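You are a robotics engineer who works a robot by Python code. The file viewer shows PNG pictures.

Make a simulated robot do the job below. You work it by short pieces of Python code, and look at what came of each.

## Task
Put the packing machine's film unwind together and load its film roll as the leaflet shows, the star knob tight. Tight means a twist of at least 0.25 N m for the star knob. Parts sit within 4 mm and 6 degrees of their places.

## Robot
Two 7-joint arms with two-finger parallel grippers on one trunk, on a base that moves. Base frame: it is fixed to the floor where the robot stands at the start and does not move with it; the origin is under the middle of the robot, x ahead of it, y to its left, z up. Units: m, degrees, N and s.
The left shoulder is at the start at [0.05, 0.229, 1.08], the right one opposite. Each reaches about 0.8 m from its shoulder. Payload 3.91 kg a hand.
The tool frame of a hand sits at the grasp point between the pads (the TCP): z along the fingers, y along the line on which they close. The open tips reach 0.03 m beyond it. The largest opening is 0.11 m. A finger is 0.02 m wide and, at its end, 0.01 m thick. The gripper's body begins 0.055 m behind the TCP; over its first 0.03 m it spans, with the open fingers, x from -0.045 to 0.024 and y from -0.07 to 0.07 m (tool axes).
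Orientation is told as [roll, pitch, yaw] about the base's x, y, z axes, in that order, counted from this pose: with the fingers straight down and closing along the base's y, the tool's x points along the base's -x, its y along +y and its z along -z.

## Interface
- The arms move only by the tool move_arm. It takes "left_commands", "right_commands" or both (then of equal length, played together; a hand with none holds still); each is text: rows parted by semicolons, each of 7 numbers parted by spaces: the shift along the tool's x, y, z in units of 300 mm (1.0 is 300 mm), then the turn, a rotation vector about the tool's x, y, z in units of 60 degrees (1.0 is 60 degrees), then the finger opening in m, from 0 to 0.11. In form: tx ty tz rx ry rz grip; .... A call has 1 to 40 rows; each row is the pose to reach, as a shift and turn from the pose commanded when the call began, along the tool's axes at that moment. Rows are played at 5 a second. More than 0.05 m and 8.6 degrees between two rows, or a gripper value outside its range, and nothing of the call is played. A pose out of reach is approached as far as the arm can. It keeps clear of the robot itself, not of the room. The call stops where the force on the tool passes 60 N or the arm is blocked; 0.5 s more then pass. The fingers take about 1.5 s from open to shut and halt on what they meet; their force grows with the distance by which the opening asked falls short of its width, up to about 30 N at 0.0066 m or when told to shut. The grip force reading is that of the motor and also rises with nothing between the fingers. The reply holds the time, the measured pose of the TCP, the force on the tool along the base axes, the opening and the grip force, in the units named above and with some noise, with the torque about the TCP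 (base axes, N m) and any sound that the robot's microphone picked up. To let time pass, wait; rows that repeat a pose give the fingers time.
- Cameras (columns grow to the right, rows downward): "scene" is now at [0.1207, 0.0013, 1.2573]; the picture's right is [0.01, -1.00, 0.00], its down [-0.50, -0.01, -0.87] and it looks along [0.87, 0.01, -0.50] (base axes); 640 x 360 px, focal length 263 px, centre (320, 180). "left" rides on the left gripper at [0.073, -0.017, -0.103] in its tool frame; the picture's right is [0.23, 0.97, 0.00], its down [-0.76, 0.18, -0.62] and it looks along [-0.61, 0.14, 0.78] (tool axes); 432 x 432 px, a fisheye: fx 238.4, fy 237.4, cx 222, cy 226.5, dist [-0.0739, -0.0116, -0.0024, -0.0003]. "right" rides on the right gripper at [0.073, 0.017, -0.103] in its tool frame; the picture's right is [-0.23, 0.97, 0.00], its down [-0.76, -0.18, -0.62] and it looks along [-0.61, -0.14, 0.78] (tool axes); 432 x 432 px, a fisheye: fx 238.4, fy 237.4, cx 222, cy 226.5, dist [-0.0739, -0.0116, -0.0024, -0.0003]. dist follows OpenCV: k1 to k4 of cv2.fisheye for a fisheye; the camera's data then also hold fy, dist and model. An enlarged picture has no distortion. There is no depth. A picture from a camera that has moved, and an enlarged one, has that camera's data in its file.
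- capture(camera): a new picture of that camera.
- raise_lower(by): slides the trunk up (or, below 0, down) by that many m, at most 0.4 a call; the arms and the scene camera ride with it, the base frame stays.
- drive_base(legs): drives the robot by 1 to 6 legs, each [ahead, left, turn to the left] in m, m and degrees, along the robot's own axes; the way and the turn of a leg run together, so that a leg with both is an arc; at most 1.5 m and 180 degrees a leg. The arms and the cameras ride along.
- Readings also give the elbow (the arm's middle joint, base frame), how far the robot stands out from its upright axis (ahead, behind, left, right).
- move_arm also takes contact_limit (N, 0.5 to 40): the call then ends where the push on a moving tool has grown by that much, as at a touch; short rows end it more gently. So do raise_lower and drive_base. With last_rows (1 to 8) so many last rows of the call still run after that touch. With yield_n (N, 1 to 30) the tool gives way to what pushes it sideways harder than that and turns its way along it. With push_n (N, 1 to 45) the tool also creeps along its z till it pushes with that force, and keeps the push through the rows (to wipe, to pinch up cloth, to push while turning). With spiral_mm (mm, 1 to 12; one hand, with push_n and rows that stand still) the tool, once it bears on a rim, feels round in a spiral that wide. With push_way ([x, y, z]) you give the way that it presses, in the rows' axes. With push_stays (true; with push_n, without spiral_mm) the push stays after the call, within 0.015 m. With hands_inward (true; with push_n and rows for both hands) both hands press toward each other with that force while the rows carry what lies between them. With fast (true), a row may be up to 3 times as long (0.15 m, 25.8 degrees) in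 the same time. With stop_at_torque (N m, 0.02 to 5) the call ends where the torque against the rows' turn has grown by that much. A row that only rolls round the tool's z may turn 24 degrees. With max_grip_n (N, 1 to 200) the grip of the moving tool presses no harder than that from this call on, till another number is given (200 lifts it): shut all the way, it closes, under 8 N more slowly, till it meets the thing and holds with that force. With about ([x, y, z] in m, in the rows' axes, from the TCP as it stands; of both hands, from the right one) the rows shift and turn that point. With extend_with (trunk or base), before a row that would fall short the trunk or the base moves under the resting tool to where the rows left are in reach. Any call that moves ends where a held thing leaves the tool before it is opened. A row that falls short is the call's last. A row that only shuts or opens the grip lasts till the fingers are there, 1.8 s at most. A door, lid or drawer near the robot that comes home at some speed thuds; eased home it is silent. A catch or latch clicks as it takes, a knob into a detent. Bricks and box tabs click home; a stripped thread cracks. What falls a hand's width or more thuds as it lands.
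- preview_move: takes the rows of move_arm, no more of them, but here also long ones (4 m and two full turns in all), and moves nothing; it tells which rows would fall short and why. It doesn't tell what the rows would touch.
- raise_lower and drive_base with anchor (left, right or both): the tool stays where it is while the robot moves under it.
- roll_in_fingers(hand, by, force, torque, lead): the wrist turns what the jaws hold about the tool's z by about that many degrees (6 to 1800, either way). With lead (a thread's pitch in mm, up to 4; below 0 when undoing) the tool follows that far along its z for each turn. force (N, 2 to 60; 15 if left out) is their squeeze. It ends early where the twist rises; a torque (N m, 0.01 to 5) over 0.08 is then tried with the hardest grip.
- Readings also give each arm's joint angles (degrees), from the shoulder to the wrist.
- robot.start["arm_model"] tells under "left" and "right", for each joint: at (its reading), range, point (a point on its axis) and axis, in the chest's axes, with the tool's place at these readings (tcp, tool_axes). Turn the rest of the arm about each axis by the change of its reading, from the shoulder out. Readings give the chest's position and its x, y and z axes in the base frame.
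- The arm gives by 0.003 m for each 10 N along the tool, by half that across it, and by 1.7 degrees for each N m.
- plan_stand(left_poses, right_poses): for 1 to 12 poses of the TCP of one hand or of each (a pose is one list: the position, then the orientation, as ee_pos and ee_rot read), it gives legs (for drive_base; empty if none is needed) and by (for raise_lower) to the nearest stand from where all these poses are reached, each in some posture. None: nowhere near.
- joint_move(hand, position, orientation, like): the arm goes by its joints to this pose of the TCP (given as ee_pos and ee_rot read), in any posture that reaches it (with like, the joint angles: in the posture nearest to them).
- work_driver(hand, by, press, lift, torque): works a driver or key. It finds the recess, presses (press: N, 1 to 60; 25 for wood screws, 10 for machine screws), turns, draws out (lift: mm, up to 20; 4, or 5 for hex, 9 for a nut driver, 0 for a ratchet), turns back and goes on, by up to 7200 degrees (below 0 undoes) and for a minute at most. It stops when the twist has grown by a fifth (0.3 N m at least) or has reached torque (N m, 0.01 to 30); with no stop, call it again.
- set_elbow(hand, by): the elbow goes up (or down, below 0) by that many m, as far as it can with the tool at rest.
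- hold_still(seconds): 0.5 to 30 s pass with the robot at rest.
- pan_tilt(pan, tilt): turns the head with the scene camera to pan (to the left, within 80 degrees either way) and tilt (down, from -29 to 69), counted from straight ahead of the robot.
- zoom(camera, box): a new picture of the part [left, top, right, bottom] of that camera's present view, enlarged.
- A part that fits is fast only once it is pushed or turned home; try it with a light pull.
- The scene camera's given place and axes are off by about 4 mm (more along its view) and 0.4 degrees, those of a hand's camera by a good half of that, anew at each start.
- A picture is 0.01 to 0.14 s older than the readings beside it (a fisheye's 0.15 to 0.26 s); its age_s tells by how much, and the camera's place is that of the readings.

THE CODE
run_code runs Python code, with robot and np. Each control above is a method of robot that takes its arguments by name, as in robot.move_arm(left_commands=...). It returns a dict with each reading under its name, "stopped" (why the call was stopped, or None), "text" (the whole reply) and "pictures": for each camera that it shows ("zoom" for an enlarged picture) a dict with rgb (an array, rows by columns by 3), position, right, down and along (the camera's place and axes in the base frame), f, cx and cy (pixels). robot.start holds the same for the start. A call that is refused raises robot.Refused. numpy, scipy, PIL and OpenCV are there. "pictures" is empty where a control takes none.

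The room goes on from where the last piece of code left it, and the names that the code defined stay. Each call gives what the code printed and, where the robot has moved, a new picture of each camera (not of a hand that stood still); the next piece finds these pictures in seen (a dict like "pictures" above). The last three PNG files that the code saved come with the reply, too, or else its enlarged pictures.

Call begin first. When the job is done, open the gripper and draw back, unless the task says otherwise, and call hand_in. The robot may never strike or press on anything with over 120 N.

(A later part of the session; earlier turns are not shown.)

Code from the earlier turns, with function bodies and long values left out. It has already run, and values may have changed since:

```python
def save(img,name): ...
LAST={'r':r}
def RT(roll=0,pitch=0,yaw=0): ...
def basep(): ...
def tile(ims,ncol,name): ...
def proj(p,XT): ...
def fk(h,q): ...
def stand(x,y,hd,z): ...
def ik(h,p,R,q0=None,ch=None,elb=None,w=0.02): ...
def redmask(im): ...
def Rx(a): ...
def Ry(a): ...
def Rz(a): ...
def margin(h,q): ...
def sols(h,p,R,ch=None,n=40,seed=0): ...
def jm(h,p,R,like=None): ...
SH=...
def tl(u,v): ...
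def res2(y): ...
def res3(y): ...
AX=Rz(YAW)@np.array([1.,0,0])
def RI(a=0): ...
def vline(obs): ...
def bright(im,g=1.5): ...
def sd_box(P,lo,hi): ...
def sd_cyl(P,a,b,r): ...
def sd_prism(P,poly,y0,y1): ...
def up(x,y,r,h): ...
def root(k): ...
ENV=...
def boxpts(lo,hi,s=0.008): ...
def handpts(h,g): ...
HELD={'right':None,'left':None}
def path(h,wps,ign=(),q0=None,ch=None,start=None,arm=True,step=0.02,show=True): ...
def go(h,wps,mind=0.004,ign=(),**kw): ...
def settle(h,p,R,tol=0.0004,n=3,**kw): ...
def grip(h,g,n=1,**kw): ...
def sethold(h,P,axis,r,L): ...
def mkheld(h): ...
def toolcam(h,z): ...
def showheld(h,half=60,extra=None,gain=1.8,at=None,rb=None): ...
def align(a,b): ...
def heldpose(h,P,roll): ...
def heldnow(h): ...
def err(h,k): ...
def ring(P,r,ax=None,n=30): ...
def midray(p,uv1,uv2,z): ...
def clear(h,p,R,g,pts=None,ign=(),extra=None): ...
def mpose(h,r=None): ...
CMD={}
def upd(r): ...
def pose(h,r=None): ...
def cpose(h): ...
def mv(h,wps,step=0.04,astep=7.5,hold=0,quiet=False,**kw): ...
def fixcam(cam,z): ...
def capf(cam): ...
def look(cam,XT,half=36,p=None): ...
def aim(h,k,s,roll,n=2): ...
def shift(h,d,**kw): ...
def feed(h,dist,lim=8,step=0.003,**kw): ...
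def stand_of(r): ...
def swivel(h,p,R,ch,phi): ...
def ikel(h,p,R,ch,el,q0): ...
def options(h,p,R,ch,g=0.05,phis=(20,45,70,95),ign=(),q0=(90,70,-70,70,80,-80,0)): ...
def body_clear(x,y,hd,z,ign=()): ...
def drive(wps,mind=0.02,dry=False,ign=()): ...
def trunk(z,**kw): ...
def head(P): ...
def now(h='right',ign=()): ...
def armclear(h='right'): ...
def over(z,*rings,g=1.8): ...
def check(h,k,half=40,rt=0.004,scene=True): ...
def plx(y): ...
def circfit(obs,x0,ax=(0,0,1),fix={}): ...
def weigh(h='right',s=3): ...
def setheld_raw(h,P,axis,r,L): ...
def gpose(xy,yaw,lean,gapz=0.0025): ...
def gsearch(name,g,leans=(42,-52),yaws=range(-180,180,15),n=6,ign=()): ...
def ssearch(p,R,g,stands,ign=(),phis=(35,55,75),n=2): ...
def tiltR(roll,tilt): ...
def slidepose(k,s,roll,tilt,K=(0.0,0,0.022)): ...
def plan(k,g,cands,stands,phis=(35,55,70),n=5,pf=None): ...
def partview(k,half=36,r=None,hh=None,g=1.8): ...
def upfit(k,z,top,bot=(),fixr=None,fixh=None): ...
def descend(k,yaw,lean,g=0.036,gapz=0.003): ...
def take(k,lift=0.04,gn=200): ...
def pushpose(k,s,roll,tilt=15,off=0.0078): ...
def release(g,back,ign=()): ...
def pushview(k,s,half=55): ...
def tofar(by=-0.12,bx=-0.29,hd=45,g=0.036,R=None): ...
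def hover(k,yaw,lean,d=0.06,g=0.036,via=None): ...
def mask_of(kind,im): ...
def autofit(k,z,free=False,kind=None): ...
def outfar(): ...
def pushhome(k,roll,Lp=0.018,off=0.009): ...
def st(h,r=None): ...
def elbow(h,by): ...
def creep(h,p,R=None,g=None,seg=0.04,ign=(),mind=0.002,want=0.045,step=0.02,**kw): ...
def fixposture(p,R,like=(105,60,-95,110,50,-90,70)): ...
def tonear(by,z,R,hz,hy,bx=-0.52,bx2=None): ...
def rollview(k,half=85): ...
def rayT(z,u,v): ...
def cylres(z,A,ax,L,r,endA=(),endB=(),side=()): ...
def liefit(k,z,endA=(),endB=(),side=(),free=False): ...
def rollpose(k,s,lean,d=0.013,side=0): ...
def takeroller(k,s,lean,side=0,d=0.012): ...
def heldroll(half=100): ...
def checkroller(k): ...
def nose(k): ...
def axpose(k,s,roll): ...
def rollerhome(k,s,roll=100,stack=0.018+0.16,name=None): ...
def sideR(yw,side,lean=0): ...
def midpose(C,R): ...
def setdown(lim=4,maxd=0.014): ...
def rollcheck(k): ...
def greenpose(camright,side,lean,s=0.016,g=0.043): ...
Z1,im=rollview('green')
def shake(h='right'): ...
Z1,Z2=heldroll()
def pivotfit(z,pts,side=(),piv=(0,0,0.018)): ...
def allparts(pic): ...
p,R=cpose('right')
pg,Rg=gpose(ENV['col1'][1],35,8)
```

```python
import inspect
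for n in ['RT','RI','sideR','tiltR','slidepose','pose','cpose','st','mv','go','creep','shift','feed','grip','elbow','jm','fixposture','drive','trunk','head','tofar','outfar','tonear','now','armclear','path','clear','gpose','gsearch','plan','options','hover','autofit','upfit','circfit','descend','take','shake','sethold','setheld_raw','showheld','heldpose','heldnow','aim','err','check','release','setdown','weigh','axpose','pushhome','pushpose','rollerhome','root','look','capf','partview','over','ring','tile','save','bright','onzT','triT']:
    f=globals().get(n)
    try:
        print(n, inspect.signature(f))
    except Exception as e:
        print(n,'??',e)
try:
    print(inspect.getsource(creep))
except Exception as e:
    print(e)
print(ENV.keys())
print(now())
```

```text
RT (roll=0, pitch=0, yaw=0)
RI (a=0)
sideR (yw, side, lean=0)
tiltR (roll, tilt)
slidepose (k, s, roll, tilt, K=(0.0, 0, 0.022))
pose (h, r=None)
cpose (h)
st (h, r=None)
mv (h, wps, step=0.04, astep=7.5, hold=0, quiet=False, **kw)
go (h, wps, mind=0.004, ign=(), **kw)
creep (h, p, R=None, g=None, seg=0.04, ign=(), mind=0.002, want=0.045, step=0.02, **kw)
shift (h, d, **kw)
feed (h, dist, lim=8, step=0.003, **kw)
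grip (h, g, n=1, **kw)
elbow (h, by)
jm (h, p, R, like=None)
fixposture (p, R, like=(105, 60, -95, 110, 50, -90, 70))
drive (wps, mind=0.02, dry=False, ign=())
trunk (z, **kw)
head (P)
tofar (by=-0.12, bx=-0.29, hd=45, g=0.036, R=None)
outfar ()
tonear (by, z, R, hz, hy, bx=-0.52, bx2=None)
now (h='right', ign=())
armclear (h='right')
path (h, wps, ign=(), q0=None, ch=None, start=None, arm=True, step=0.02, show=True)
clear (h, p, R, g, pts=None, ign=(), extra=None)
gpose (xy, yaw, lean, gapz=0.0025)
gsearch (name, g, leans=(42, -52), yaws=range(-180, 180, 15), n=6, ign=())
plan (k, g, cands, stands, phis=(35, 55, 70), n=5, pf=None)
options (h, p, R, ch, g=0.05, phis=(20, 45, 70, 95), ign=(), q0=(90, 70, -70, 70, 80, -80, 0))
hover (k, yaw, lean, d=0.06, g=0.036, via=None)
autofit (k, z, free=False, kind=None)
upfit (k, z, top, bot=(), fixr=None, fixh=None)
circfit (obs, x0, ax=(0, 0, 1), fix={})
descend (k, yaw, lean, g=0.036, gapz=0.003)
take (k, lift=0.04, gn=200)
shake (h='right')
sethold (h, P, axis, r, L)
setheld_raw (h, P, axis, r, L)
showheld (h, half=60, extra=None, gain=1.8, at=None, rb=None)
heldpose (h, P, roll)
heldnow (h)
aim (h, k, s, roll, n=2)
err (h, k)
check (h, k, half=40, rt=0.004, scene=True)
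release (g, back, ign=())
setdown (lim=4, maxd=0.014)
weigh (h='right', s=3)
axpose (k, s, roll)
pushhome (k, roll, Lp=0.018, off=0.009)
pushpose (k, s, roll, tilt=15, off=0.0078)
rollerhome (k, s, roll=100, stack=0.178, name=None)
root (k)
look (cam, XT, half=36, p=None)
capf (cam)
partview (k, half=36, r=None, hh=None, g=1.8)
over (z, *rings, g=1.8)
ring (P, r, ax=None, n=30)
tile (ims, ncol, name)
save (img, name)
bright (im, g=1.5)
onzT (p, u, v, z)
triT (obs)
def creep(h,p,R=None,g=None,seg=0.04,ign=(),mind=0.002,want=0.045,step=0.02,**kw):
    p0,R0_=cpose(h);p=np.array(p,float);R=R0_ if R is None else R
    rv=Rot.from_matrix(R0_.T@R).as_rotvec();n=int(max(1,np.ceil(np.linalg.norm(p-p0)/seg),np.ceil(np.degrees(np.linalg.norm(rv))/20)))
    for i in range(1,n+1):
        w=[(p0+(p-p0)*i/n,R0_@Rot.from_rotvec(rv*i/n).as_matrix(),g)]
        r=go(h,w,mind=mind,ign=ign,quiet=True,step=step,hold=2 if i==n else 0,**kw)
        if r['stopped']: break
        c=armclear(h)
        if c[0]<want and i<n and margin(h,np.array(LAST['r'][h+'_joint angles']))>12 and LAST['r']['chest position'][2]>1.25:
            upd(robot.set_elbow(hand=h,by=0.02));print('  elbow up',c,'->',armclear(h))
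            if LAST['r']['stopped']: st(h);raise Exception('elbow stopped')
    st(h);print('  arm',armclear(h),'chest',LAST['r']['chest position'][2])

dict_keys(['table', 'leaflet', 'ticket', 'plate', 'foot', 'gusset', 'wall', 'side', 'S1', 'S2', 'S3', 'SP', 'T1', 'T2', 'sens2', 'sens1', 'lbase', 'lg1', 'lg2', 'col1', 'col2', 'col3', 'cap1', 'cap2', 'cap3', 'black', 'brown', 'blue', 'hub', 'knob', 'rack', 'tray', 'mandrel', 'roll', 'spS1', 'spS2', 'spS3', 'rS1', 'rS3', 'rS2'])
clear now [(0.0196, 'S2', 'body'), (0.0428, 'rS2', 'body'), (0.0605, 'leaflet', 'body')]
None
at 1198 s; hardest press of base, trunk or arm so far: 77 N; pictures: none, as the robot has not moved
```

```python
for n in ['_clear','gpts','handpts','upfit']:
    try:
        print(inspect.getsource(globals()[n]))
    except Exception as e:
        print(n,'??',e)
st('right')
zs=capf('scene');zr=capf('right')
save(bright(zs['rgb'],1.3),'a.png');save(bright(zr['rgb'],1.3),'b.png')
```

```text
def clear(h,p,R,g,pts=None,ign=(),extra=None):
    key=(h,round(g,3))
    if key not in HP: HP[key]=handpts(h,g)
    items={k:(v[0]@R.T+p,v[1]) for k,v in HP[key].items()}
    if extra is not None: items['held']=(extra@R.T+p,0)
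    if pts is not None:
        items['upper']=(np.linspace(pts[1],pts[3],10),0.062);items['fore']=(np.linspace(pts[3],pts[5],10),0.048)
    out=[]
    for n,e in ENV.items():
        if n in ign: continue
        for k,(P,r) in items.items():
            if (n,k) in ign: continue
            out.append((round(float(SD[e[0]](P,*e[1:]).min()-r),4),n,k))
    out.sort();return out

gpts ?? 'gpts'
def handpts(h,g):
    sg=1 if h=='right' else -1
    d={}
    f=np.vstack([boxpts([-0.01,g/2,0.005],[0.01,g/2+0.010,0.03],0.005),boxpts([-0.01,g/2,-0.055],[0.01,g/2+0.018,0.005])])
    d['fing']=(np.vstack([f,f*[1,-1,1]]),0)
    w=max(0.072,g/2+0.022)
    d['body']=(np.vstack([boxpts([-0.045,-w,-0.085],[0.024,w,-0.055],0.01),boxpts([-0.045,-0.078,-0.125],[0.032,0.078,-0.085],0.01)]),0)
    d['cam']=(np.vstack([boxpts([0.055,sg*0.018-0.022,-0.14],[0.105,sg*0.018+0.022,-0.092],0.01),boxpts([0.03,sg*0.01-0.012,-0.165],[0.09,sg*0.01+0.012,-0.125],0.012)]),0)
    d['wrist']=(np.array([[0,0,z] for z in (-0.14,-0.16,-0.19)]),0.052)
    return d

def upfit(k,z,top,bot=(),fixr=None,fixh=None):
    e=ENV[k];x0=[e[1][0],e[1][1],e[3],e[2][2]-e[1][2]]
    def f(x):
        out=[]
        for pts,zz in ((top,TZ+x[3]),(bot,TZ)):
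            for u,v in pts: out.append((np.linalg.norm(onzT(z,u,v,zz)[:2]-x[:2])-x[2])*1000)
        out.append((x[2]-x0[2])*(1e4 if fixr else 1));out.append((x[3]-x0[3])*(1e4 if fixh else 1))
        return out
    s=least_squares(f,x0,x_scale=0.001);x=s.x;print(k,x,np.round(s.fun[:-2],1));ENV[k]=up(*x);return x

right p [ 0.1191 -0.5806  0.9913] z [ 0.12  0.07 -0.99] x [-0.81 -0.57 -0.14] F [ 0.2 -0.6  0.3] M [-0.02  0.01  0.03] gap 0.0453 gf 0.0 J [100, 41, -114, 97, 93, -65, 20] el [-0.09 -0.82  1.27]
at 1198 s; hardest press of base, trunk or arm so far: 77 N; pictures: a.png, b.png
```

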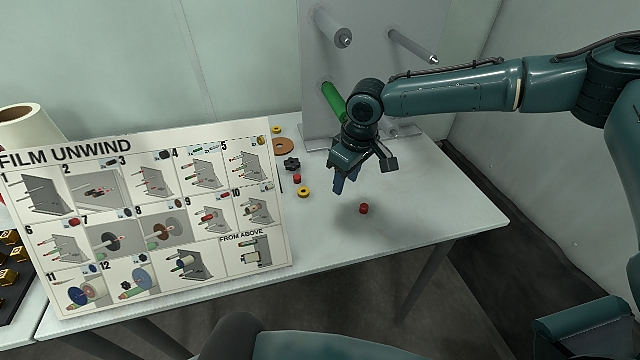

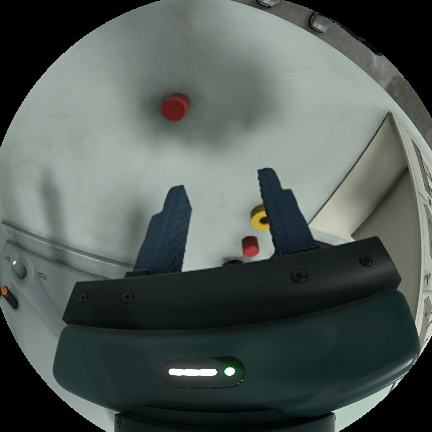

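```python
a=robot.zoom(camera='scene',box=[170,130,290,197])['pictures']['zoom']['rgb']
b=robot.zoom(camera='scene',box=[10,195,200,302])['pictures']['zoom']['rgb']
c=robot.zoom(camera='scene',box=[150,180,310,270])['pictures']['zoom']['rgb']
save(a,'a.png');save(b,'b.png');save(c,'c.png')
print(gsearch('col1',0.046,leans=(0,8,15,25),yaws=range(-45,91,15),n=10))
```

```text
[(0.0254, 30, 0, 'lbase', 'fing'), (0.0249, 15, 0, 'rack', 'fing'), (0.022, 30, 15, 'leaflet', 'body'), (0.0218, 30, 25, 'leaflet', 'body'), (0.0213, 30, 8, 'leaflet', 'body'), (0.0206, 15, 8, 'leaflet', 'wrist'), (0.0198, 45, 0, 'cap2', 'fing'), (0.019, 0, 0, 'leaflet', 'cam'), (0.0181, 45, 8, 'cap2', 'fing'), (0.0169, 45, 15, 'cap2', 'fing')]
at 1198 s; hardest press of base, trunk or arm so far: 77 N; pictures: a.png, b.png, c.png
```

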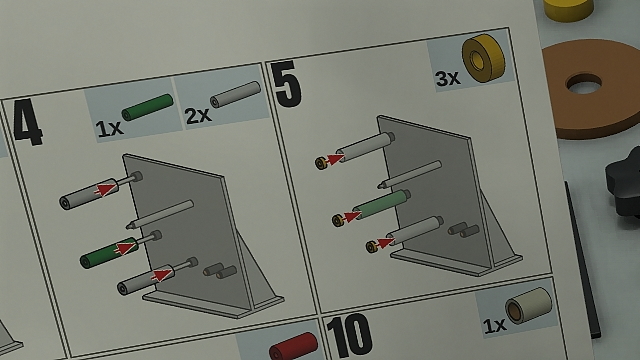

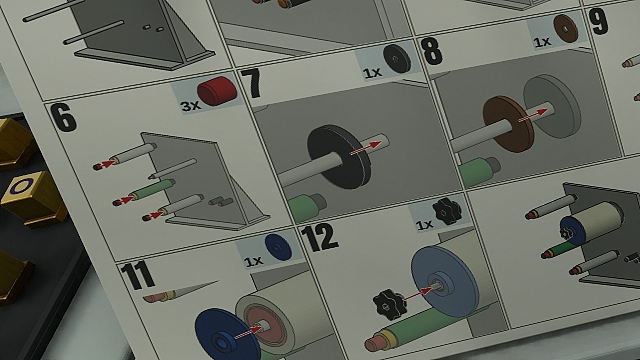

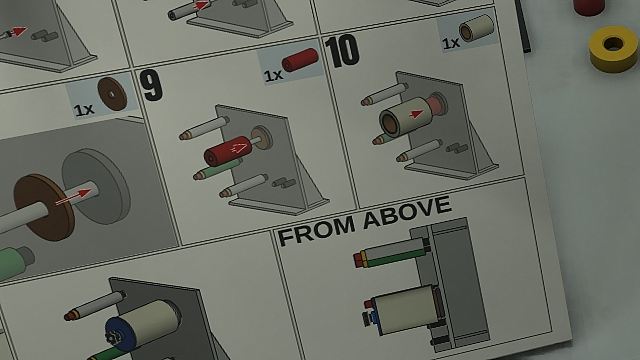

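```python
pg,Rg=gpose(ENV['col1'][1],25,8)
print(pg)
for w in ([([0.115,-0.555,0.965],RT(0,-8,30),0.046),([0.15,-0.52,0.95],Rg,0.046),(pg-Rg[:,2]*0.04,Rg,0.046)],
          [([0.115,-0.56,0.95],RT(0,-8,30),0.046),([0.16,-0.525,0.945],Rg,0.046),(pg-Rg[:,2]*0.035,Rg,0.046)],
          [([0.12,-0.55,0.99],RT(0,-8,25),0.046),([0.16,-0.52,0.97],Rg,0.046),(pg-Rg[:,2]*0.05,Rg,0.046)]):
    path('right',w+[(pg,Rg,0.046)],ign=('col1',('table','fing')))
```

```text
[ 0.1979 -0.498   0.9136]
path 10 [(0.0065, ('leaflet', 'body'), 5), (0.0199, ('S2', 'body'), 2), (0.0219, ('leaflet', 'wrist'), 7)] ikerr 0 margin 32 q [  87.4   17.5 -112.3   65.1   94.4  -60.6   23.2]
path 11 [(0.0086, ('leaflet', 'body'), 8), (0.013, ('S2', 'body'), 4), (0.0177, ('rS2', 'body'), 5)] ikerr 0 margin 31 q [  87.4   17.5 -112.3   65.1   94.4  -60.7   23.2]
path 10 [(0.0051, ('leaflet', 'body'), 6), (0.0156, ('S2', 'body'), 2), (0.0201, ('rS2', 'body'), 4)] ikerr 0 margin 33 q [  87.5   17.5 -112.5   65.1   94.6  -60.6   23.2]
at 1198 s; hardest press of base, trunk or arm so far: 77 N; pictures: none, as the robot has not moved
```

```python
best=[]
for yaw in (15,25,35):
  for lean in (0,8):
    pg,Rg=gpose(ENV['col1'][1],yaw,lean)
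    for y1 in (-0.545,-0.535,-0.525):
      for x1 in (0.16,0.18):
        w=[([0.12,-0.555,0.97],Rg,0.046),([x1,y1,0.945],Rg,0.046),(pg-Rg[:,2]*0.032,Rg,0.046),(pg,Rg,0.046)]
        d,bad,q=path('right',w,ign=('col1',('table','fing')),show=False,arm=False)
        best.append((d,yaw,lean,x1,y1))
best.sort(reverse=True);print(best[:6])
d,yaw,lean,x1,y1=best[0]
pg,Rg=gpose(ENV['col1'][1],yaw,lean)
w=[([0.12,-0.555,0.97],Rg,0.046),([x1,y1,0.945],Rg,0.046),(pg-Rg[:,2]*0.032,Rg,0.046)]
path('right',w,ign=('col1',('table','fing')))
```

```text
[(0.0136, 35, 8, 0.16, -0.525), (0.0121, 35, 0, 0.16, -0.525), (0.0098, 25, 0, 0.16, -0.525), (0.0091, 25, 8, 0.16, -0.525), (0.008, 35, 0, 0.16, -0.535), (0.0079, 35, 8, 0.16, -0.535)]
path 8 [(0.0136, ('leaflet', 'body'), 4), (0.0154, ('S2', 'body'), 2), (0.0203, ('rS2', 'body'), 7)] ikerr 0 margin 33 q [  90.6   20.  -111.    68.6   96.5  -63.1   13.1]
at 1198 s; hardest press of base, trunk or arm so far: 77 N; pictures: none, as the robot has not moved
```

```python
for ww in w:
    creep('right',ww[0],ww[1],0.046,step=0.012,contact_limit=8,ign=('col1',))
    if LAST['r']['stopped']: break
upd(robot.hold_still(seconds=0.5))
z,im=partview('col1');save(im,'a.png')
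```

```text
right p [ 0.1196 -0.5553  0.9701] z [ 0.12  0.07 -0.99] x [-0.81 -0.57 -0.14] F [ 0.1  0.2 -0.2] M [-0.02  0.01 -0.01] gap 0.0453 gf 0.1 J [98, 37, -114, 96, 91, -63, 23] el [-0.07 -0.79  1.26] 
  arm (0.0867, 'S1', 'fore') chest 1.2328
right p [ 0.16   -0.5253  0.9453] z [ 0.11  0.08 -0.99] x [-0.81 -0.56 -0.14] F [-0.3  0.4  0.5] M [ 0.02 -0.01 -0.02] gap 0.0453 gf 0.1 J [94, 28, -114, 82, 94, -61, 19] el [-0.05 -0.75  1.24] 
  arm (0.0549, 'leaflet', 'fore') chest 1.2285
right p [ 0.1942 -0.5009  0.9452] z [ 0.12  0.08 -0.99] x [-0.81 -0.57 -0.14] F [0.8 1.  0.8] M [0.03 0.   0.02] gap 0.0453 gf 0.2 J [91, 20, -111, 69, 97, -63, 13] el [-0.03 -0.72  1.23] 
  arm (0.0305, 'leaflet', 'fore') chest 1.2285
at 1206 s; hardest press of base, trunk or arm so far: 77 N; pictures: scene, right, a.png
```

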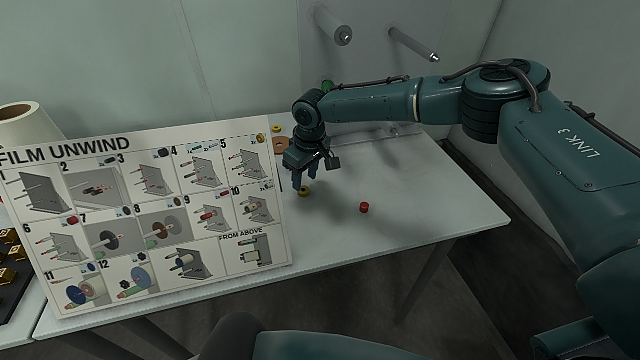

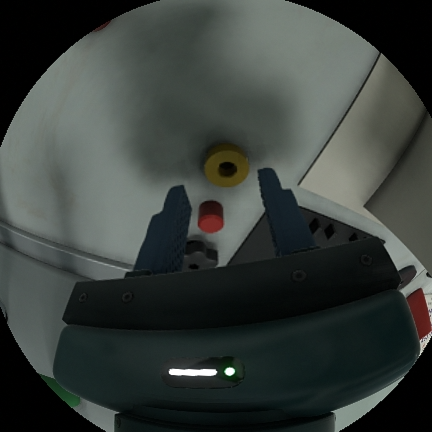

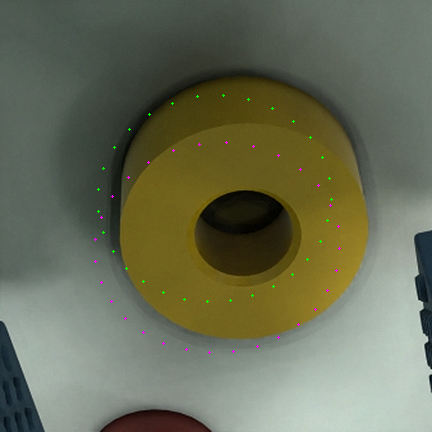

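```python
autofit('col1',z,free=True)
autofit('col1',z) if False else None
im=over(z,ring(ENV['col1'][1],ENV['col1'][3],[0,0,1]),ring(ENV['col1'][2],ENV['col1'][3],[0,0,1]));save(im,'b.png')
e=ENV['col1'];ENV['col1']=up(e[1][0],e[1][1],0.016,0.012)
pg,Rg=gpose(ENV['col1'][1],35,8,0.003)
path('right',[(pg,Rg,0.046)],ign=('col1',('table','fing')))
z=descend('col1',35,8,0.046)
```

```text
col1 [ 0.1964 -0.4948  0.0162  0.0122] rms px 0.4
path 2 [(0.0181, ('leaflet', 'body'), 0), (0.0231, ('lbase', 'fing'), 1), (0.025, ('cap2', 'fing'), 1)] ikerr 0 margin 35 q [  87.8   18.5 -111.9   66.3   95.6  -60.7   12.9]
right p [ 0.1911 -0.4985  0.9438] z [ 0.11  0.07 -0.99] x [-0.81 -0.57 -0.14] F [0.7 0.6 0.2] M [ 0.02 -0.01  0.03] gap 0.0453 gf 0.1 J [91, 20, -111, 70, 96, -63, 14] el [-0.04 -0.71  1.23] 
  arm (0.027, 'leaflet', 'fore') chest 1.2285
right p [ 0.1946 -0.4962  0.9141] z [ 0.11  0.07 -0.99] x [-0.81 -0.57 -0.14] F [ 0.2  0.7 -0.3] M [-0.    0.01  0.03] gap 0.0453 gf 0.0 J [88, 18, -111, 66, 95, -61, 13] el [-0.03 -0.7   1.21] 
  arm (0.0293, 'leaflet', 'fore') chest 1.2285
at 1209 s; hardest press of base, trunk or arm so far: 77 N; pictures: scene, right, b.png, a.png
```

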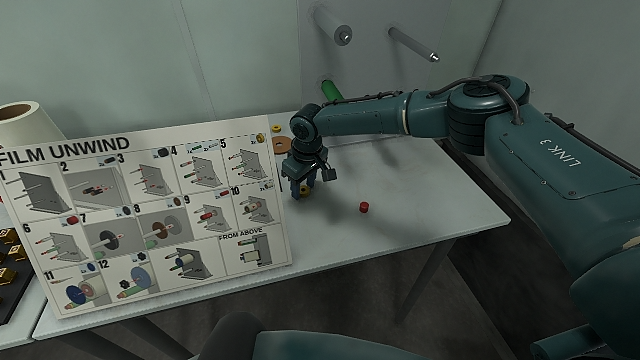

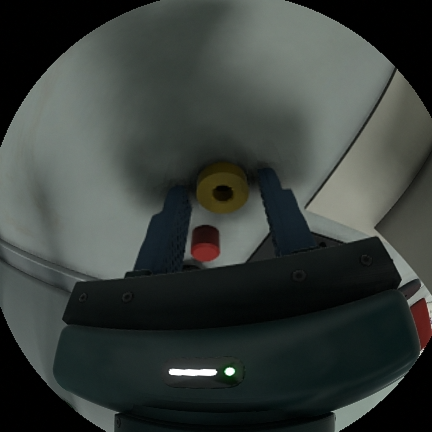

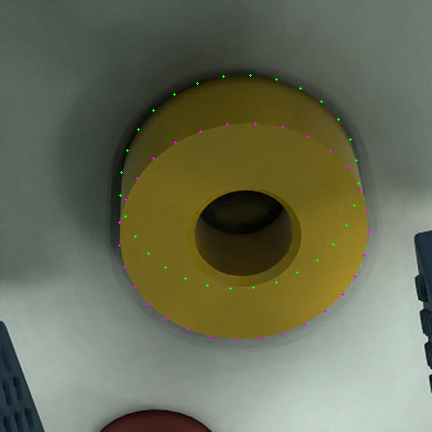

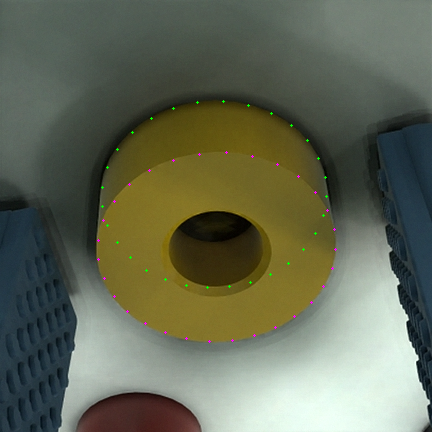

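```python
z=take('col1',lift=0.03)
```

```text
right p [ 0.1946 -0.4962  0.9141] z [ 0.12  0.08 -0.99] x [-0.81 -0.57 -0.14] F [1.1 0.8 0.5] M [-0.04 -0.    0.  ] gap 0.031 gf 30.0 J [87, 18, -111, 66, 95, -61, 13] el [-0.03 -0.7   1.21] 
raw in-hand [0.0025 0.0001 0.0341] [0.1409 0.     0.99  ]
right p [ 0.1949 -0.4963  0.9441] z [ 0.11  0.08 -0.99] x [-0.81 -0.57 -0.14] F [ 0.8  0.5 -0.3] M [-0.02  0.04  0.01] gap 0.031 gf 29.8 J [90, 19, -110, 68, 96, -63, 13] el [-0.03 -0.71  1.23] 
  arm (0.0282, 'leaflet', 'fore') chest 1.2338
at 1212 s; hardest press of base, trunk or arm so far: 77 N; pictures: scene, right, a.png
```

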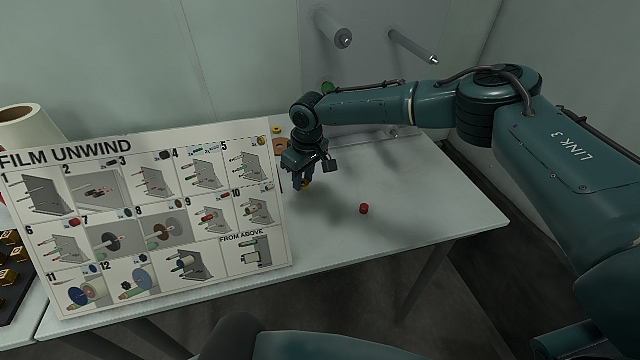

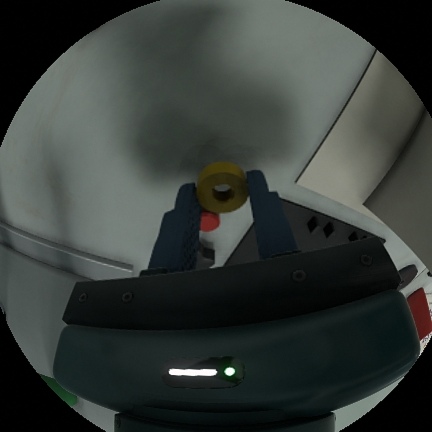

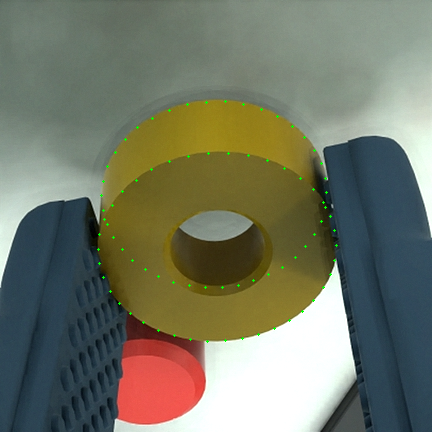

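```python
p,R=cpose('right')
creep('right',[0.16,-0.525,0.945],R,step=0.012,contact_limit=8)
creep('right',[0.12,-0.555,0.965],R,step=0.012,contact_limit=8)
creep('right',[0.08,-0.60,0.975],R,step=0.015)
shake()
print(ENV['cap1'])
z,im=showheld('right',45);save(im,'a.png')
now()
```

```text
right p [ 0.1599 -0.5249  0.945 ] z [ 0.12  0.08 -0.99] x [-0.81 -0.57 -0.14] F [-0.4  0.5 -0.6] M [ 0.01 -0.02  0.  ] gap 0.031 gf 30.0 J [92, 28, -112, 82, 92, -62, 19] el [-0.05 -0.75  1.23] 
  arm (0.0552, 'leaflet', 'fore') chest 1.2338
right p [ 0.1199 -0.555   0.9653] z [ 0.12  0.08 -0.99] x [-0.81 -0.57 -0.14] F [ 0.3 -0.3 -0.6] M [ 0.01  0.01 -0.05] gap 0.031 gf 30.5 J [97, 37, -114, 95, 90, -63, 23] el [-0.07 -0.8   1.25] 
  arm (0.0897, 'S1', 'fore') chest 1.2319
right p [ 0.0799 -0.5996  0.9749] z [ 0.11  0.08 -0.99] x [-0.81 -0.57 -0.13] F [-0.7  0.5 -0.5] M [-0.02  0.01  0.01] gap 0.031 gf 29.6 J [99, 48, -115, 106, 88, -64, 23] el [-0.11 -0.84  1.26] 
  arm (0.117, 'S1', 'fore') chest 1.2319
right p [ 0.0802 -0.5998  0.975 ] z [ 0.12  0.08 -0.99] x [-0.81 -0.57 -0.14] F [-0.4  1.4 -1.3] M [-0.01 -0.01  0.01] gap 0.031 gf 29.9 J [98, 48, -114, 106, 87, -64, 24] el [-0.11 -0.84  1.26] 
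('cyl', [0.104, -0.628, 0.88], [0.104, -0.628, 0.9], 0.0112)
clear now [(0.042, 'cap1', 'held'), (0.0441, 'cap1', 'fing'), (0.0609, 'table', 'held')]
at 1223 s; hardest press of base, trunk or arm so far: 77 N; pictures: scene, right, a.png
```

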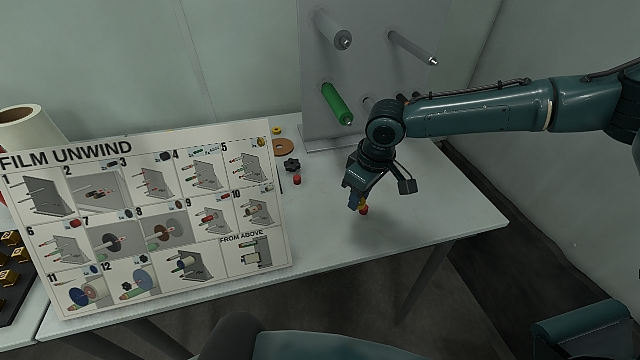

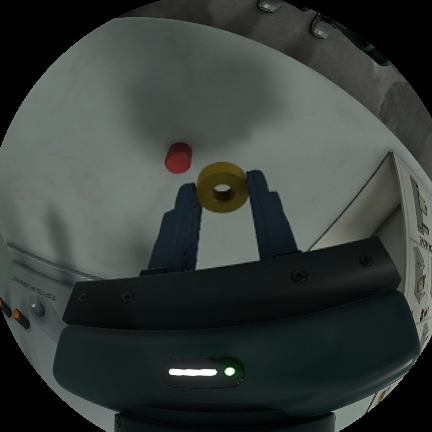

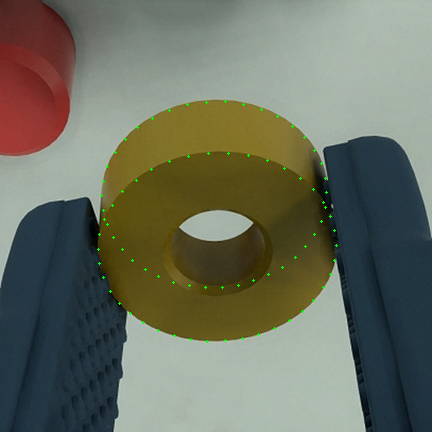

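```python
p,R=cpose('right')
go('right',[([0.13,-0.66,1.0],R)],step=0.015,quiet=True) if False else None
pa,Ra=heldpose('right',SH['S2']-AX*0.05,95)
print(pa,Ra)
for bx,cz in ((-0.46,1.23),(-0.46,1.19),(-0.50,1.19)):
    (x,y),hd=basep()
    print(bx,cz)
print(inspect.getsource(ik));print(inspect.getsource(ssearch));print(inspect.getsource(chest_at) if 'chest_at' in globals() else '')
```

```text
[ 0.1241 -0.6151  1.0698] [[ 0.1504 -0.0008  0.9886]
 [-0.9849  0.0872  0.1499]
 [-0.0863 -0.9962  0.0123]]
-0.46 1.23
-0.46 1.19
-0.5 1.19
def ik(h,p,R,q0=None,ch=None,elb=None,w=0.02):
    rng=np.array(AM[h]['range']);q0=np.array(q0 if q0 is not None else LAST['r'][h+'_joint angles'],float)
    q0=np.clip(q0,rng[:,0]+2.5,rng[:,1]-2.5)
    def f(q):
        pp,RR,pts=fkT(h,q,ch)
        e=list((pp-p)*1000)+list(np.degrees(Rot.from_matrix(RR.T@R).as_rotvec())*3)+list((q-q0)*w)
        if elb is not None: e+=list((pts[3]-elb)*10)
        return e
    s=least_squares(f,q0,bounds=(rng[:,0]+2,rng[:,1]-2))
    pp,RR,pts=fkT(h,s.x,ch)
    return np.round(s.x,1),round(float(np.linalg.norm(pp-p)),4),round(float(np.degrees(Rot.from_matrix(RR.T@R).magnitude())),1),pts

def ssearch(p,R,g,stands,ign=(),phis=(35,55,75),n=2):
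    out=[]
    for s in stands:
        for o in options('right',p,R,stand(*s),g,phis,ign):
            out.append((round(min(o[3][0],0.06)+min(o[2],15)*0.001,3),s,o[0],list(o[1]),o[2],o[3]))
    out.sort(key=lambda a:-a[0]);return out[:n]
at 1223 s; hardest press of base, trunk or arm so far: 77 N; pictures: none, as the robot has not moved
```

```python
p,R=cpose('right')
w=[([0.07,-0.63,1.02],RT(0,-25,65)),([0.08,-0.63,1.06],RT(0,0,90)@align([0,0,1],[0,0,1]))]
Rm=Ry(40)@RI(95)
w=[([0.05,-0.63,1.02],Ry(65)@RI(80)),([0.08,-0.62,1.06],Ry(30)@RI(95)),(pa,Ra)]
for s in ((-0.46,-0.42,0,1.23),(-0.46,-0.42,0,1.19),(-0.50,-0.42,0,1.19)):
    ch=stand(*s)
    (x,y),hd=basep()
    path('right',w,ch=ch,start=(p+[s[0]-x,s[1]-y,s[3]-1.232],R))
```

```text
path 21 [(0.051, ('S2', 'held'), 20), (0.0542, ('S2', 'fing'), 20), (0.0629, ('table', 'held'), 0)] ikerr 0 margin 23 q [  82.1   50.9 -111.6  110.1  -32.   -58.4   33.9]
path 21 [(0.0269, ('table', 'held'), 0), (0.0294, ('table', 'fing'), 0), (0.051, ('S2', 'held'), 20)] ikerr 0 margin 21 q [  87.    53.  -110.1  113.7  -25.6  -57.    29.2]
path 21 [(0.0277, ('table', 'held'), 0), (0.032, ('table', 'fing'), 0), (0.051, ('S2', 'held'), 20)] ikerr 0 margin 30 q [  84.    49.4 -105.   104.5  -25.   -51.1   28.7]
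at 1223 s; hardest press of base, trunk or arm so far: 77 N; pictures: none, as the robot has not moved
```

```python
def adrive(bx,by,hd1=None,mind=0.02):
    (x,y),hd=basep();d=Rz(-hd)@np.array([bx-x,by-y,0])
    w=min(body_clear(x+(bx-x)*t,y+(by-y)*t,hd,LAST['r']['chest position'][2])[0] for t in np.linspace(0,1,5));print('body',w)
    CMD.clear();upd(robot.drive_base(legs=[[float(d[0]),float(d[1]),0]],anchor='right'));print('base',np.round(basep()[0],3),round(basep()[1],1),LAST['r']['stopped']);st('right')
adrive(-0.48,-0.42)
go('right',w[:2],step=0.02,astep=5,quiet=True)
trunk(1.19,anchor='right')
go('right',[(pa,Ra)],step=0.02,astep=5,hold=2)
head([0.3,-0.7,1.05])
aim('right','S2',-0.012,95)
z=check('right','S2')
```

```text
body (0.0406, 'cap1', 'right held')
base [-0.478 -0.42 ] 0.5 None
right p [ 0.0812 -0.5994  0.9745] z [ 0.12  0.08 -0.99] x [-0.81 -0.57 -0.14] F [-0.   0.6  0. ] M [-0.03 -0.    0.01] gap 0.031 gf 29.7 J [94, 34, -110, 80, 95, -65, 10] el [-0.16 -0.81  1.25] 
chest z 1.1905 None
right p [ 0.1234 -0.6146  1.0696] z [0.99 0.15 0.01] x [ 0.15 -0.98 -0.09] F [ 0.5 -0.5  0.1] M [-0.    0.01  0.01] gap 0.031 gf 30.6 J [84, 52, -106, 110, -26, -54, 28] el [-0.22 -0.88  1.16] 
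  S2: depth -12.1 mm, to plate 215.1; lateral y,z [ 0.1 -0.4] angle y,z [ 0.14 -0.2 ]
at 1237 s; hardest press of base, trunk or arm so far: 77 N; pictures: scene, right, left, a.png
```

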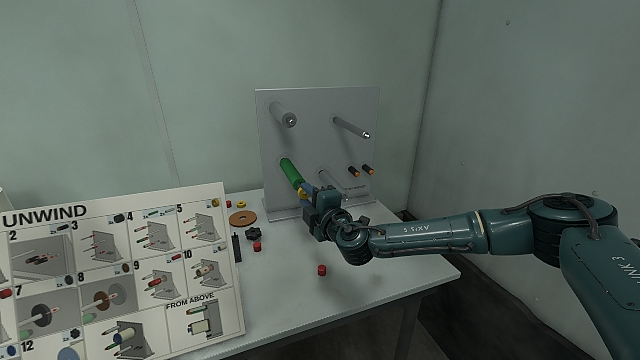

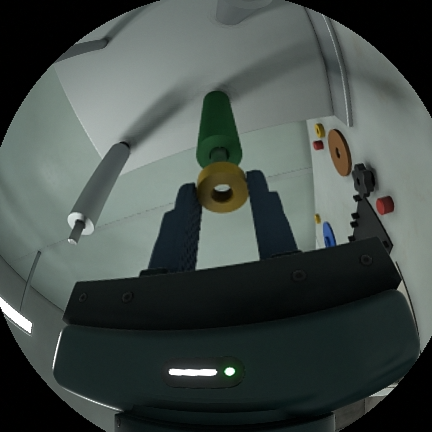

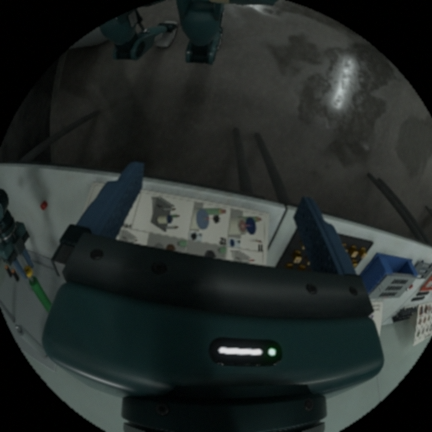

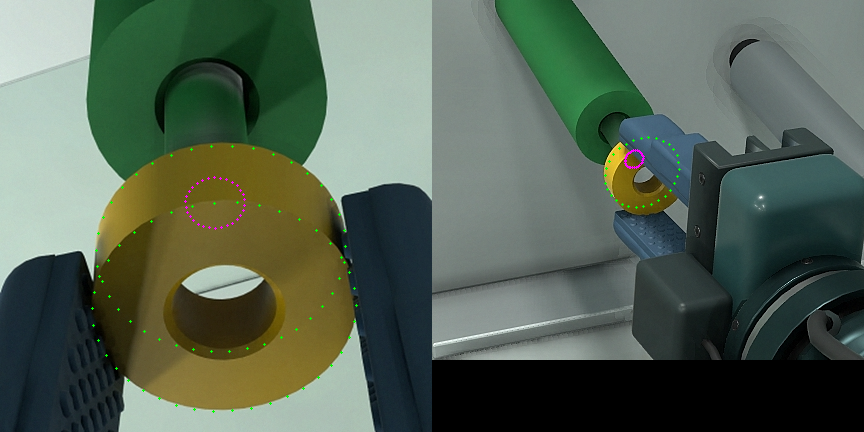

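```python
feed('right',0.034,8,0.002);err('right','S2')
if not LAST['r']['stopped']:
    feed('right',0.008,6,0.001);err('right','S2')
z=check('right','S2')
```

```text
right p [ 0.1964 -0.6144  1.0696] z [0.99 0.15 0.01] x [ 0.15 -0.98 -0.09] F [-0.2  0.3  0.1] M [ 0.02 -0.01 -0.04] gap 0.031 gf 30.1 J [84, 44, -105, 92, -26, -44, 33] el [-0.19 -0.85  1.17] 
  S2: depth 22.2 mm, to plate 180.7; lateral y,z [ 0.1 -0.3] angle y,z [ 0.14 -0.2 ]
right p [ 0.1995 -0.614   1.0696] z [0.99 0.15 0.01] x [ 0.15 -0.98 -0.09] F [-3.2  0.4 -0.3] M [ 0.   -0.01 -0.02] gap 0.031 gf 29.9 J [84, 43, -105, 91, -26, -44, 33] el [-0.19 -0.84  1.16] stopped in row 7 (right hand): the force on the tool changed by as much as was asked; the commanded pose now l
  S2: depth 25.4 mm, to plate 177.6; lateral y,z [ 0.5 -0.3] angle y,z [ 0.14 -0.2 ]
at 1243 s; hardest press of base, trunk or arm so far: 77 N; pictures: scene, right, a.png
```

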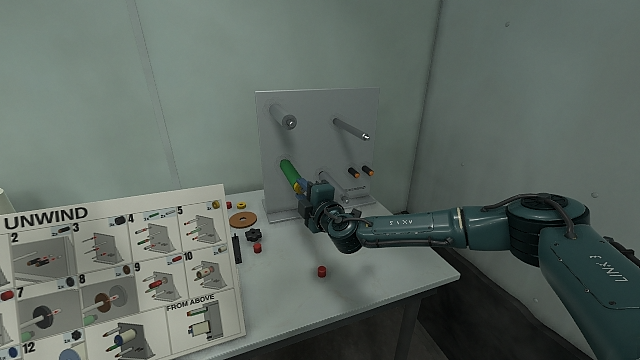

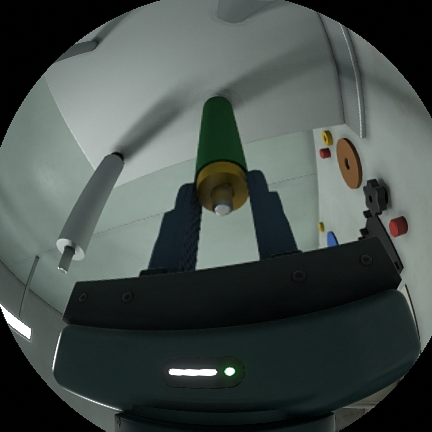

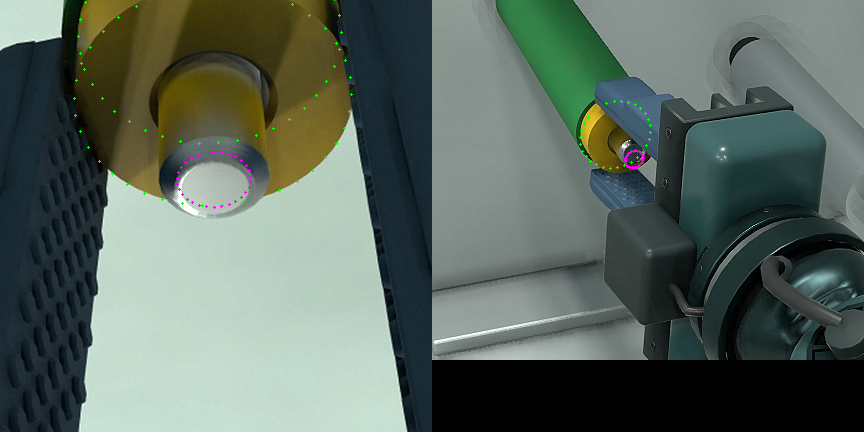

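```python
feed('right',0.005,12,0.0005);err('right','S2');print(LAST['r']['text'][-300:])
p,R=cpose('right');
grip('right',0.046);HELD['right']=None
p,R=cpose('right');go('right',[(p-AX*0.05,R)],step=0.01,ign=('S2','rS2'),hold=2)
ENV['cS2']=('cyl',root('S2')-AX*0.19,root('S2')-AX*0.178,0.016)
upd(robot.hold_still(seconds=0.5))
z=look('right',SH['S2']+AX*0.015,40);zs=look('scene',SH['S2']+AX*0.015,24)
tile([over(z,ring(root('S2')-AX*0.19,0.016),ring(SH['S2'],0.004),g=1.4),bright(zs['rgb'],1.3)[:,104:536]],2,'a.png')
```

```text
right p [ 0.1996 -0.6134  1.0697] z [0.99 0.15 0.01] x [ 0.15 -0.98 -0.09] F [-13.3  -1.   -0.1] M [-0.03 -0.07 -0.07] gap 0.031 gf 30.0 J [84, 43, -105, 90, -26, -44, 33] el [-0.19 -0.84  1.16] 
  S2: depth 25.5 mm, to plate 177.5; lateral y,z [ 1.1 -0.2] angle y,z [ 0.03 -0.1 ]
eading: [0.6044, -0.7623, 41.3]
stands out: [0.709, 0.295, 0.567, 0.494]
chest position: [0.6032, -0.7644, 1.1934]
chest axes: [[0.7543, 0.6566, 0.0018], [-0.6566, 0.7543, 0.0002], [-0.0012, -0.0013, 1.0]]
head pan, tilt: [-20.3, 25.1]
hardest press of base, trunk or arm so far: 77 N
stops so far: 2
right p [ 0.1994 -0.6136  1.0695] z [0.99 0.15 0.01] x [ 0.15 -0.98 -0.09] F [-0.8 -0.1  0.2] M [-0.01 -0.02  0.  ] gap 0.0457 gf 0.1 J [84, 43, -104, 91, -26, -44, 33] el [-0.19 -0.84  1.17] 
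right p [ 0.1543 -0.6147  1.0702] z [0.99 0.15 0.01] x [ 0.15 -0.98 -0.09] F [-0.1 -1.2  0.1] M [0.02 0.01 0.04] gap 0.0457 gf 0.1 J [83, 48, -104, 102, -26, -50, 29] el [-0.21 -0.86  1.16]
at 1249 s; hardest press of base, trunk or arm so far: 77 N; pictures: scene, right, a.png
```

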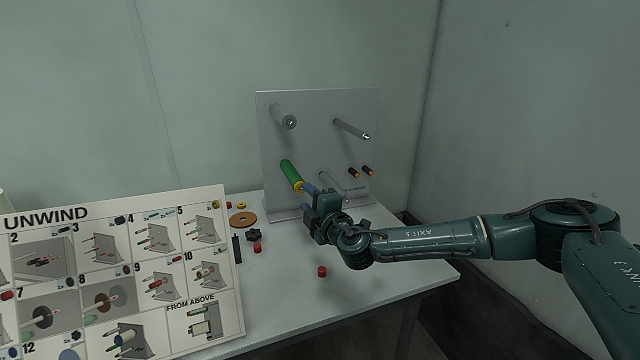

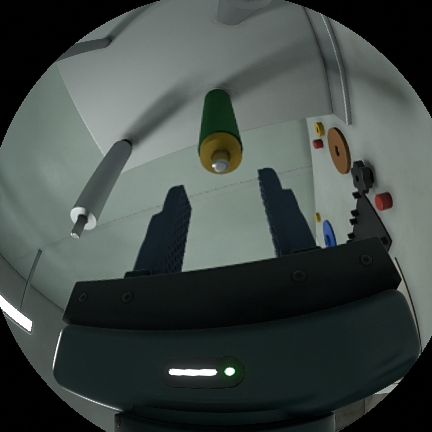

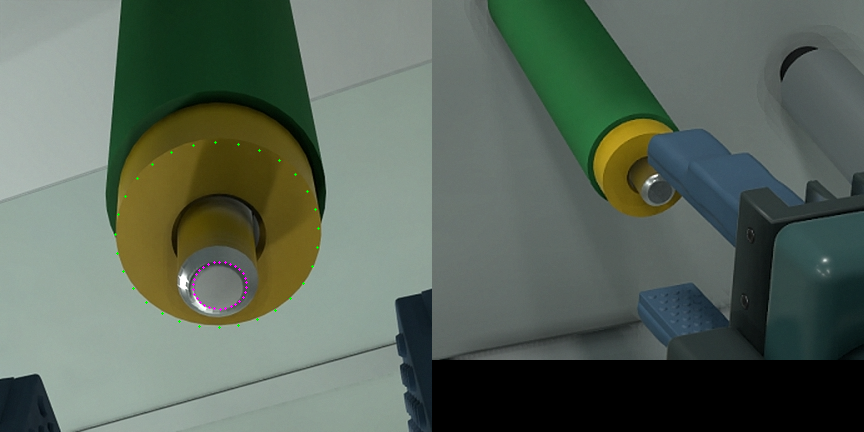

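```python
stands=[(-0.262,-0.24,55,1.283),(-0.268,-0.18,32,1.283),(-0.285,-0.26,45,1.283),(-0.251,-0.17,45,1.283),(-0.262,-0.20,55,1.283)]
print(gsearch('col2',0.046,leans=(15,28,40),yaws=range(-90,91,15),n=8))
plan('col2',0.046,[(-30,28),(-15,28),(-45,28),(-30,15),(-30,40),(0,28)],stands,n=5)
print(gsearch('col3',0.046,leans=(15,28,40),yaws=range(-90,91,15),n=8))
stands2=[(-0.251,-0.17,45,1.283),(-0.27,-0.10,45,1.283),(-0.29,-0.03,45,1.283),(-0.26,-0.13,50,1.283)]
plan('col3',0.046,[(0,25),(0,35),(15,25),(-15,25),(15,40),(0,45)],stands2,n=5)
```

```text
[(0.0076, -60, 28, 'brown', 'fing'), (0.0071, 30, 15, 'plate', 'wrist'), (0.0069, -60, 15, 'brown', 'fing'), (0.0054, -90, 28, 'brown', 'fing'), (0.0054, -90, 15, 'brown', 'fing'), (0.0053, -90, 40, 'brown', 'fing'), (0.0052, -75, 40, 'brown', 'fing'), (0.0052, -75, 28, 'brown', 'fing')]
[(0.0425, 0, 15, 'blue', 'fing'), (0.0409, 15, 28, 'blue', 'fing'), (0.0405, 0, 28, 'blue', 'fing'), (0.0337, 30, 28, 'wall', 'body'), (0.0332, -15, 28, 'blue', 'fing'), (0.0319, 15, 15, 'wall', 'body'), (0.0319, -15, 15, 'wall', 'body'), (0.0269, -15, 40, 'blue', 'cam')]
   (0.059, "yaw 15 lean 40 hand (0.0218, 'hub', 'cam') stand [-0.26, -0.13, 50.0, 1.28] phi 35 q [89, 56, -145, 58, 64, -15, 80] arm (0.0573, 'leaflet', 'upper')")
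   (0.058, "yaw 0 lean 35 hand (0.0314, 'hub', 'cam') stand [-0.26, -0.13, 50.0, 1.28] phi 35 q [88, 51, -145, 53, 83, -26, 76] arm (0.0561, 'leaflet', 'upper')")
   (0.057, "yaw 0 lean 45 hand (0.0136, 'blue', 'cam') stand [-0.26, -0.13, 50.0, 1.28] phi 35 q [88, 52, -145, 60, 47, -29, 110] arm (0.0548, 'leaflet', 'upper')")
   (0.056, "yaw 15 lean 25 hand (0.0416, 'blue', 'fing') stand [-0.26, -0.13, 50.0, 1.28] phi 35 q [84, 52, -138, 41, 122, -31, 20] arm (0.0468, 'leaflet', 'upper')")
   (0.051, "yaw 0 lean 25 hand (0.0411, 'blue', 'fing') stand [-0.26, -0.13, 50.0, 1.28] phi 35 q [85, 48, -144, 40, 118, -34, 43] arm (0.0482, 'leaflet', 'upper')")
at 1249 s; hardest press of base, trunk or arm so far: 77 N; pictures: none, as the robot has not moved
```

```python
z,im=partview('brown',45);ims=[im]
try:
    autofit('brown',z,free=True,kind='brown')
except Exception as e: print(e)
e=ENV['brown'];ims.append(over(z,ring(e[1],e[3],[0,0,1]),ring(e[2],e[3],[0,0,1]),ring(ENV['col2'][2],0.016,[0,0,1]),ring(ENV['cap3'][2],0.0112,[0,0,1])))
zs=look('scene',[0.42,-0.46,0.89],30);ims.append(over(zs,ring(e[1],e[3],[0,0,1]),ring(e[2],e[3],[0,0,1]),ring(ENV['col2'][2],0.016,[0,0,1]),ring(ENV['cap3'][2],0.0112,[0,0,1]),g=1.3)[:,104:536])
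tile(ims,3,'a.png')
print(gsearch('col2',0.04,leans=(15,28,40),yaws=range(-90,91,10),n=12))
```

```text
brown [ 0.4151 -0.4608  0.0453  0.0083] rms px 0.3
[(0.015, -90, 28, 'brown', 'fing'), (0.015, -90, 15, 'brown', 'fing'), (0.0149, -90, 40, 'cap3', 'fing'), (0.0146, -70, 15, 'brown', 'fing'), (0.0144, -80, 28, 'brown', 'fing'), (0.0141, -80, 15, 'brown', 'fing'), (0.0121, -70, 28, 'cap3', 'fing'), (0.0115, -80, 40, 'cap3', 'fing'), (0.0097, -60, 15, 'cap3', 'fing'), (0.0088, -70, 40, 'cap3', 'fing'), (0.0076, -60, 28, 'cap3', 'fing'), (0.0071, 30, 15, 'plate', 'wrist')]
at 1249 s; hardest press of base, trunk or arm so far: 77 N; pictures: a.png
```

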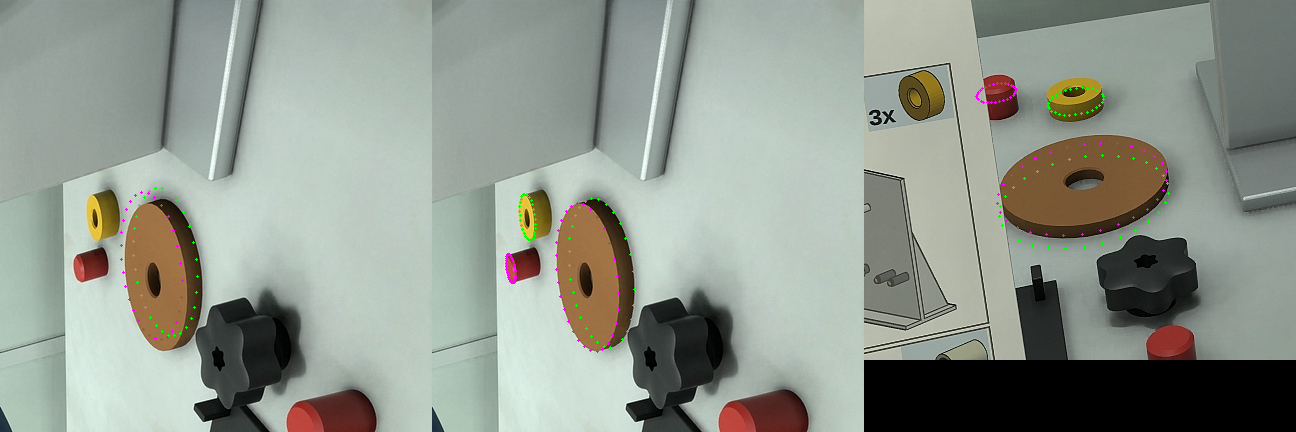

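```python
stands=[(-0.262,-0.24,55,1.283),(-0.268,-0.18,32,1.283),(-0.251,-0.17,45,1.283),(-0.258,-0.20,55,1.283),(-0.258,-0.27,60,1.283)]
plan('col2',0.04,[(-70,28),(-60,28),(-80,28),(-70,15),(-60,15),(-70,40),(-50,28),(-90,40),(30,15)],stands,n=9,phis=(35,55,75))
```

```text
(0.075, "yaw -60 lean 15 hand (0.0097, 'cap3', 'fing') stand [-0.26, -0.27, 60.0, 1.28] phi 35 q [-50, 97, -7, 59, 112, -45, 89] arm (0.0596, 'rS1', 'upper')")
   (0.064, "yaw -60 lean 28 hand (0.0076, 'cap3', 'fing') stand [-0.26, -0.2, 55.0, 1.28] phi 55 q [8, 87, -48, 61, 74, -55, 102] arm (0.0491, 'leaflet', 'upper')")
   (0.062, "yaw -80 lean 28 hand (0.0144, 'brown', 'fing') stand [-0.26, -0.27, 60.0, 1.28] phi 35 q [91, 79, -145, 54, 96, -59, 119] arm (0.0617, 'leaflet', 'upper')")
   (0.062, "yaw -70 lean 40 hand (0.0088, 'cap3', 'fing') stand [-0.26, -0.27, 60.0, 1.28] phi 35 q [90, 78, -145, 62, 77, -61, 129] arm (0.061, 'leaflet', 'upper')")
   (0.062, "yaw -70 lean 28 hand (0.0121, 'cap3', 'fing') stand [-0.26, -0.24, 55.0, 1.28] phi 35 q [92, 77, -145, 56, 92, -54, 112] arm (0.0621, 'leaflet', 'upper')")
   (0.062, "yaw -70 lean 15 hand (0.0146, 'brown', 'fing') stand [-0.26, -0.24, 55.0, 1.28] phi 35 q [92, 79, -145, 50, 112, -52, 93] arm (0.0617, 'leaflet', 'upper')")
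   (0.055, "yaw -90 lean 40 hand (0.0149, 'cap3', 'fing') stand [-0.26, -0.27, 60.0, 1.28] phi 35 q [73, 70, -132, 41, 96, -70, 128] arm (0.0404, 'leaflet', 'upper')")
   (0.02, "yaw 30 lean 15 hand (0.0071, 'plate', 'wrist') stand [-0.26, -0.2, 55.0, 1.28] phi 35 q [25, 92, -82, 50, 149, -40, -43] arm (0.0047, 'plate', 'fore')")
at 1249 s; hardest press of base, trunk or arm so far: 77 N; pictures: none, as the robot has not moved
```

```python
p,R=cpose('right');go('right',[([0.09,-0.64,1.09],RI(90),0.04)],step=0.02,quiet=True)
tofar(by=-0.24,bx=-0.262,hd=55,g=0.04)
```

```text
drive clearance (0.1079, 'S2', 'right fing')
base [-0.503 -0.416] 0.2 None
chest z 1.2807 None
drive clearance (0.0823, 'leaflet', 'right fing')
base [-0.499 -0.242] 54.1 None
drive clearance (0.082, 'leaflet', 'right fing')
base [-0.26  -0.243] 55.2 None
right p [ 0.308  -0.0086  1.2592] z [ 0.67  0.24 -0.71] x [-0.66 -0.24 -0.71] F [-0.5  0.5 -0.1] M [-0.02  0.01  0.01] gap 0.0398 gf 0.2 J [104, 59, -85, 112, 57, -99, 82] el [ 0.26 -0.34  1.32] 
clear now [(0.0957, 'leaflet', 'upper'), (0.1006, 'leaflet', 'cam'), (0.1255, 'lg2', 'upper')]
at 1267 s; hardest press of base, trunk or arm so far: 77 N; pictures: scene, right, left
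```

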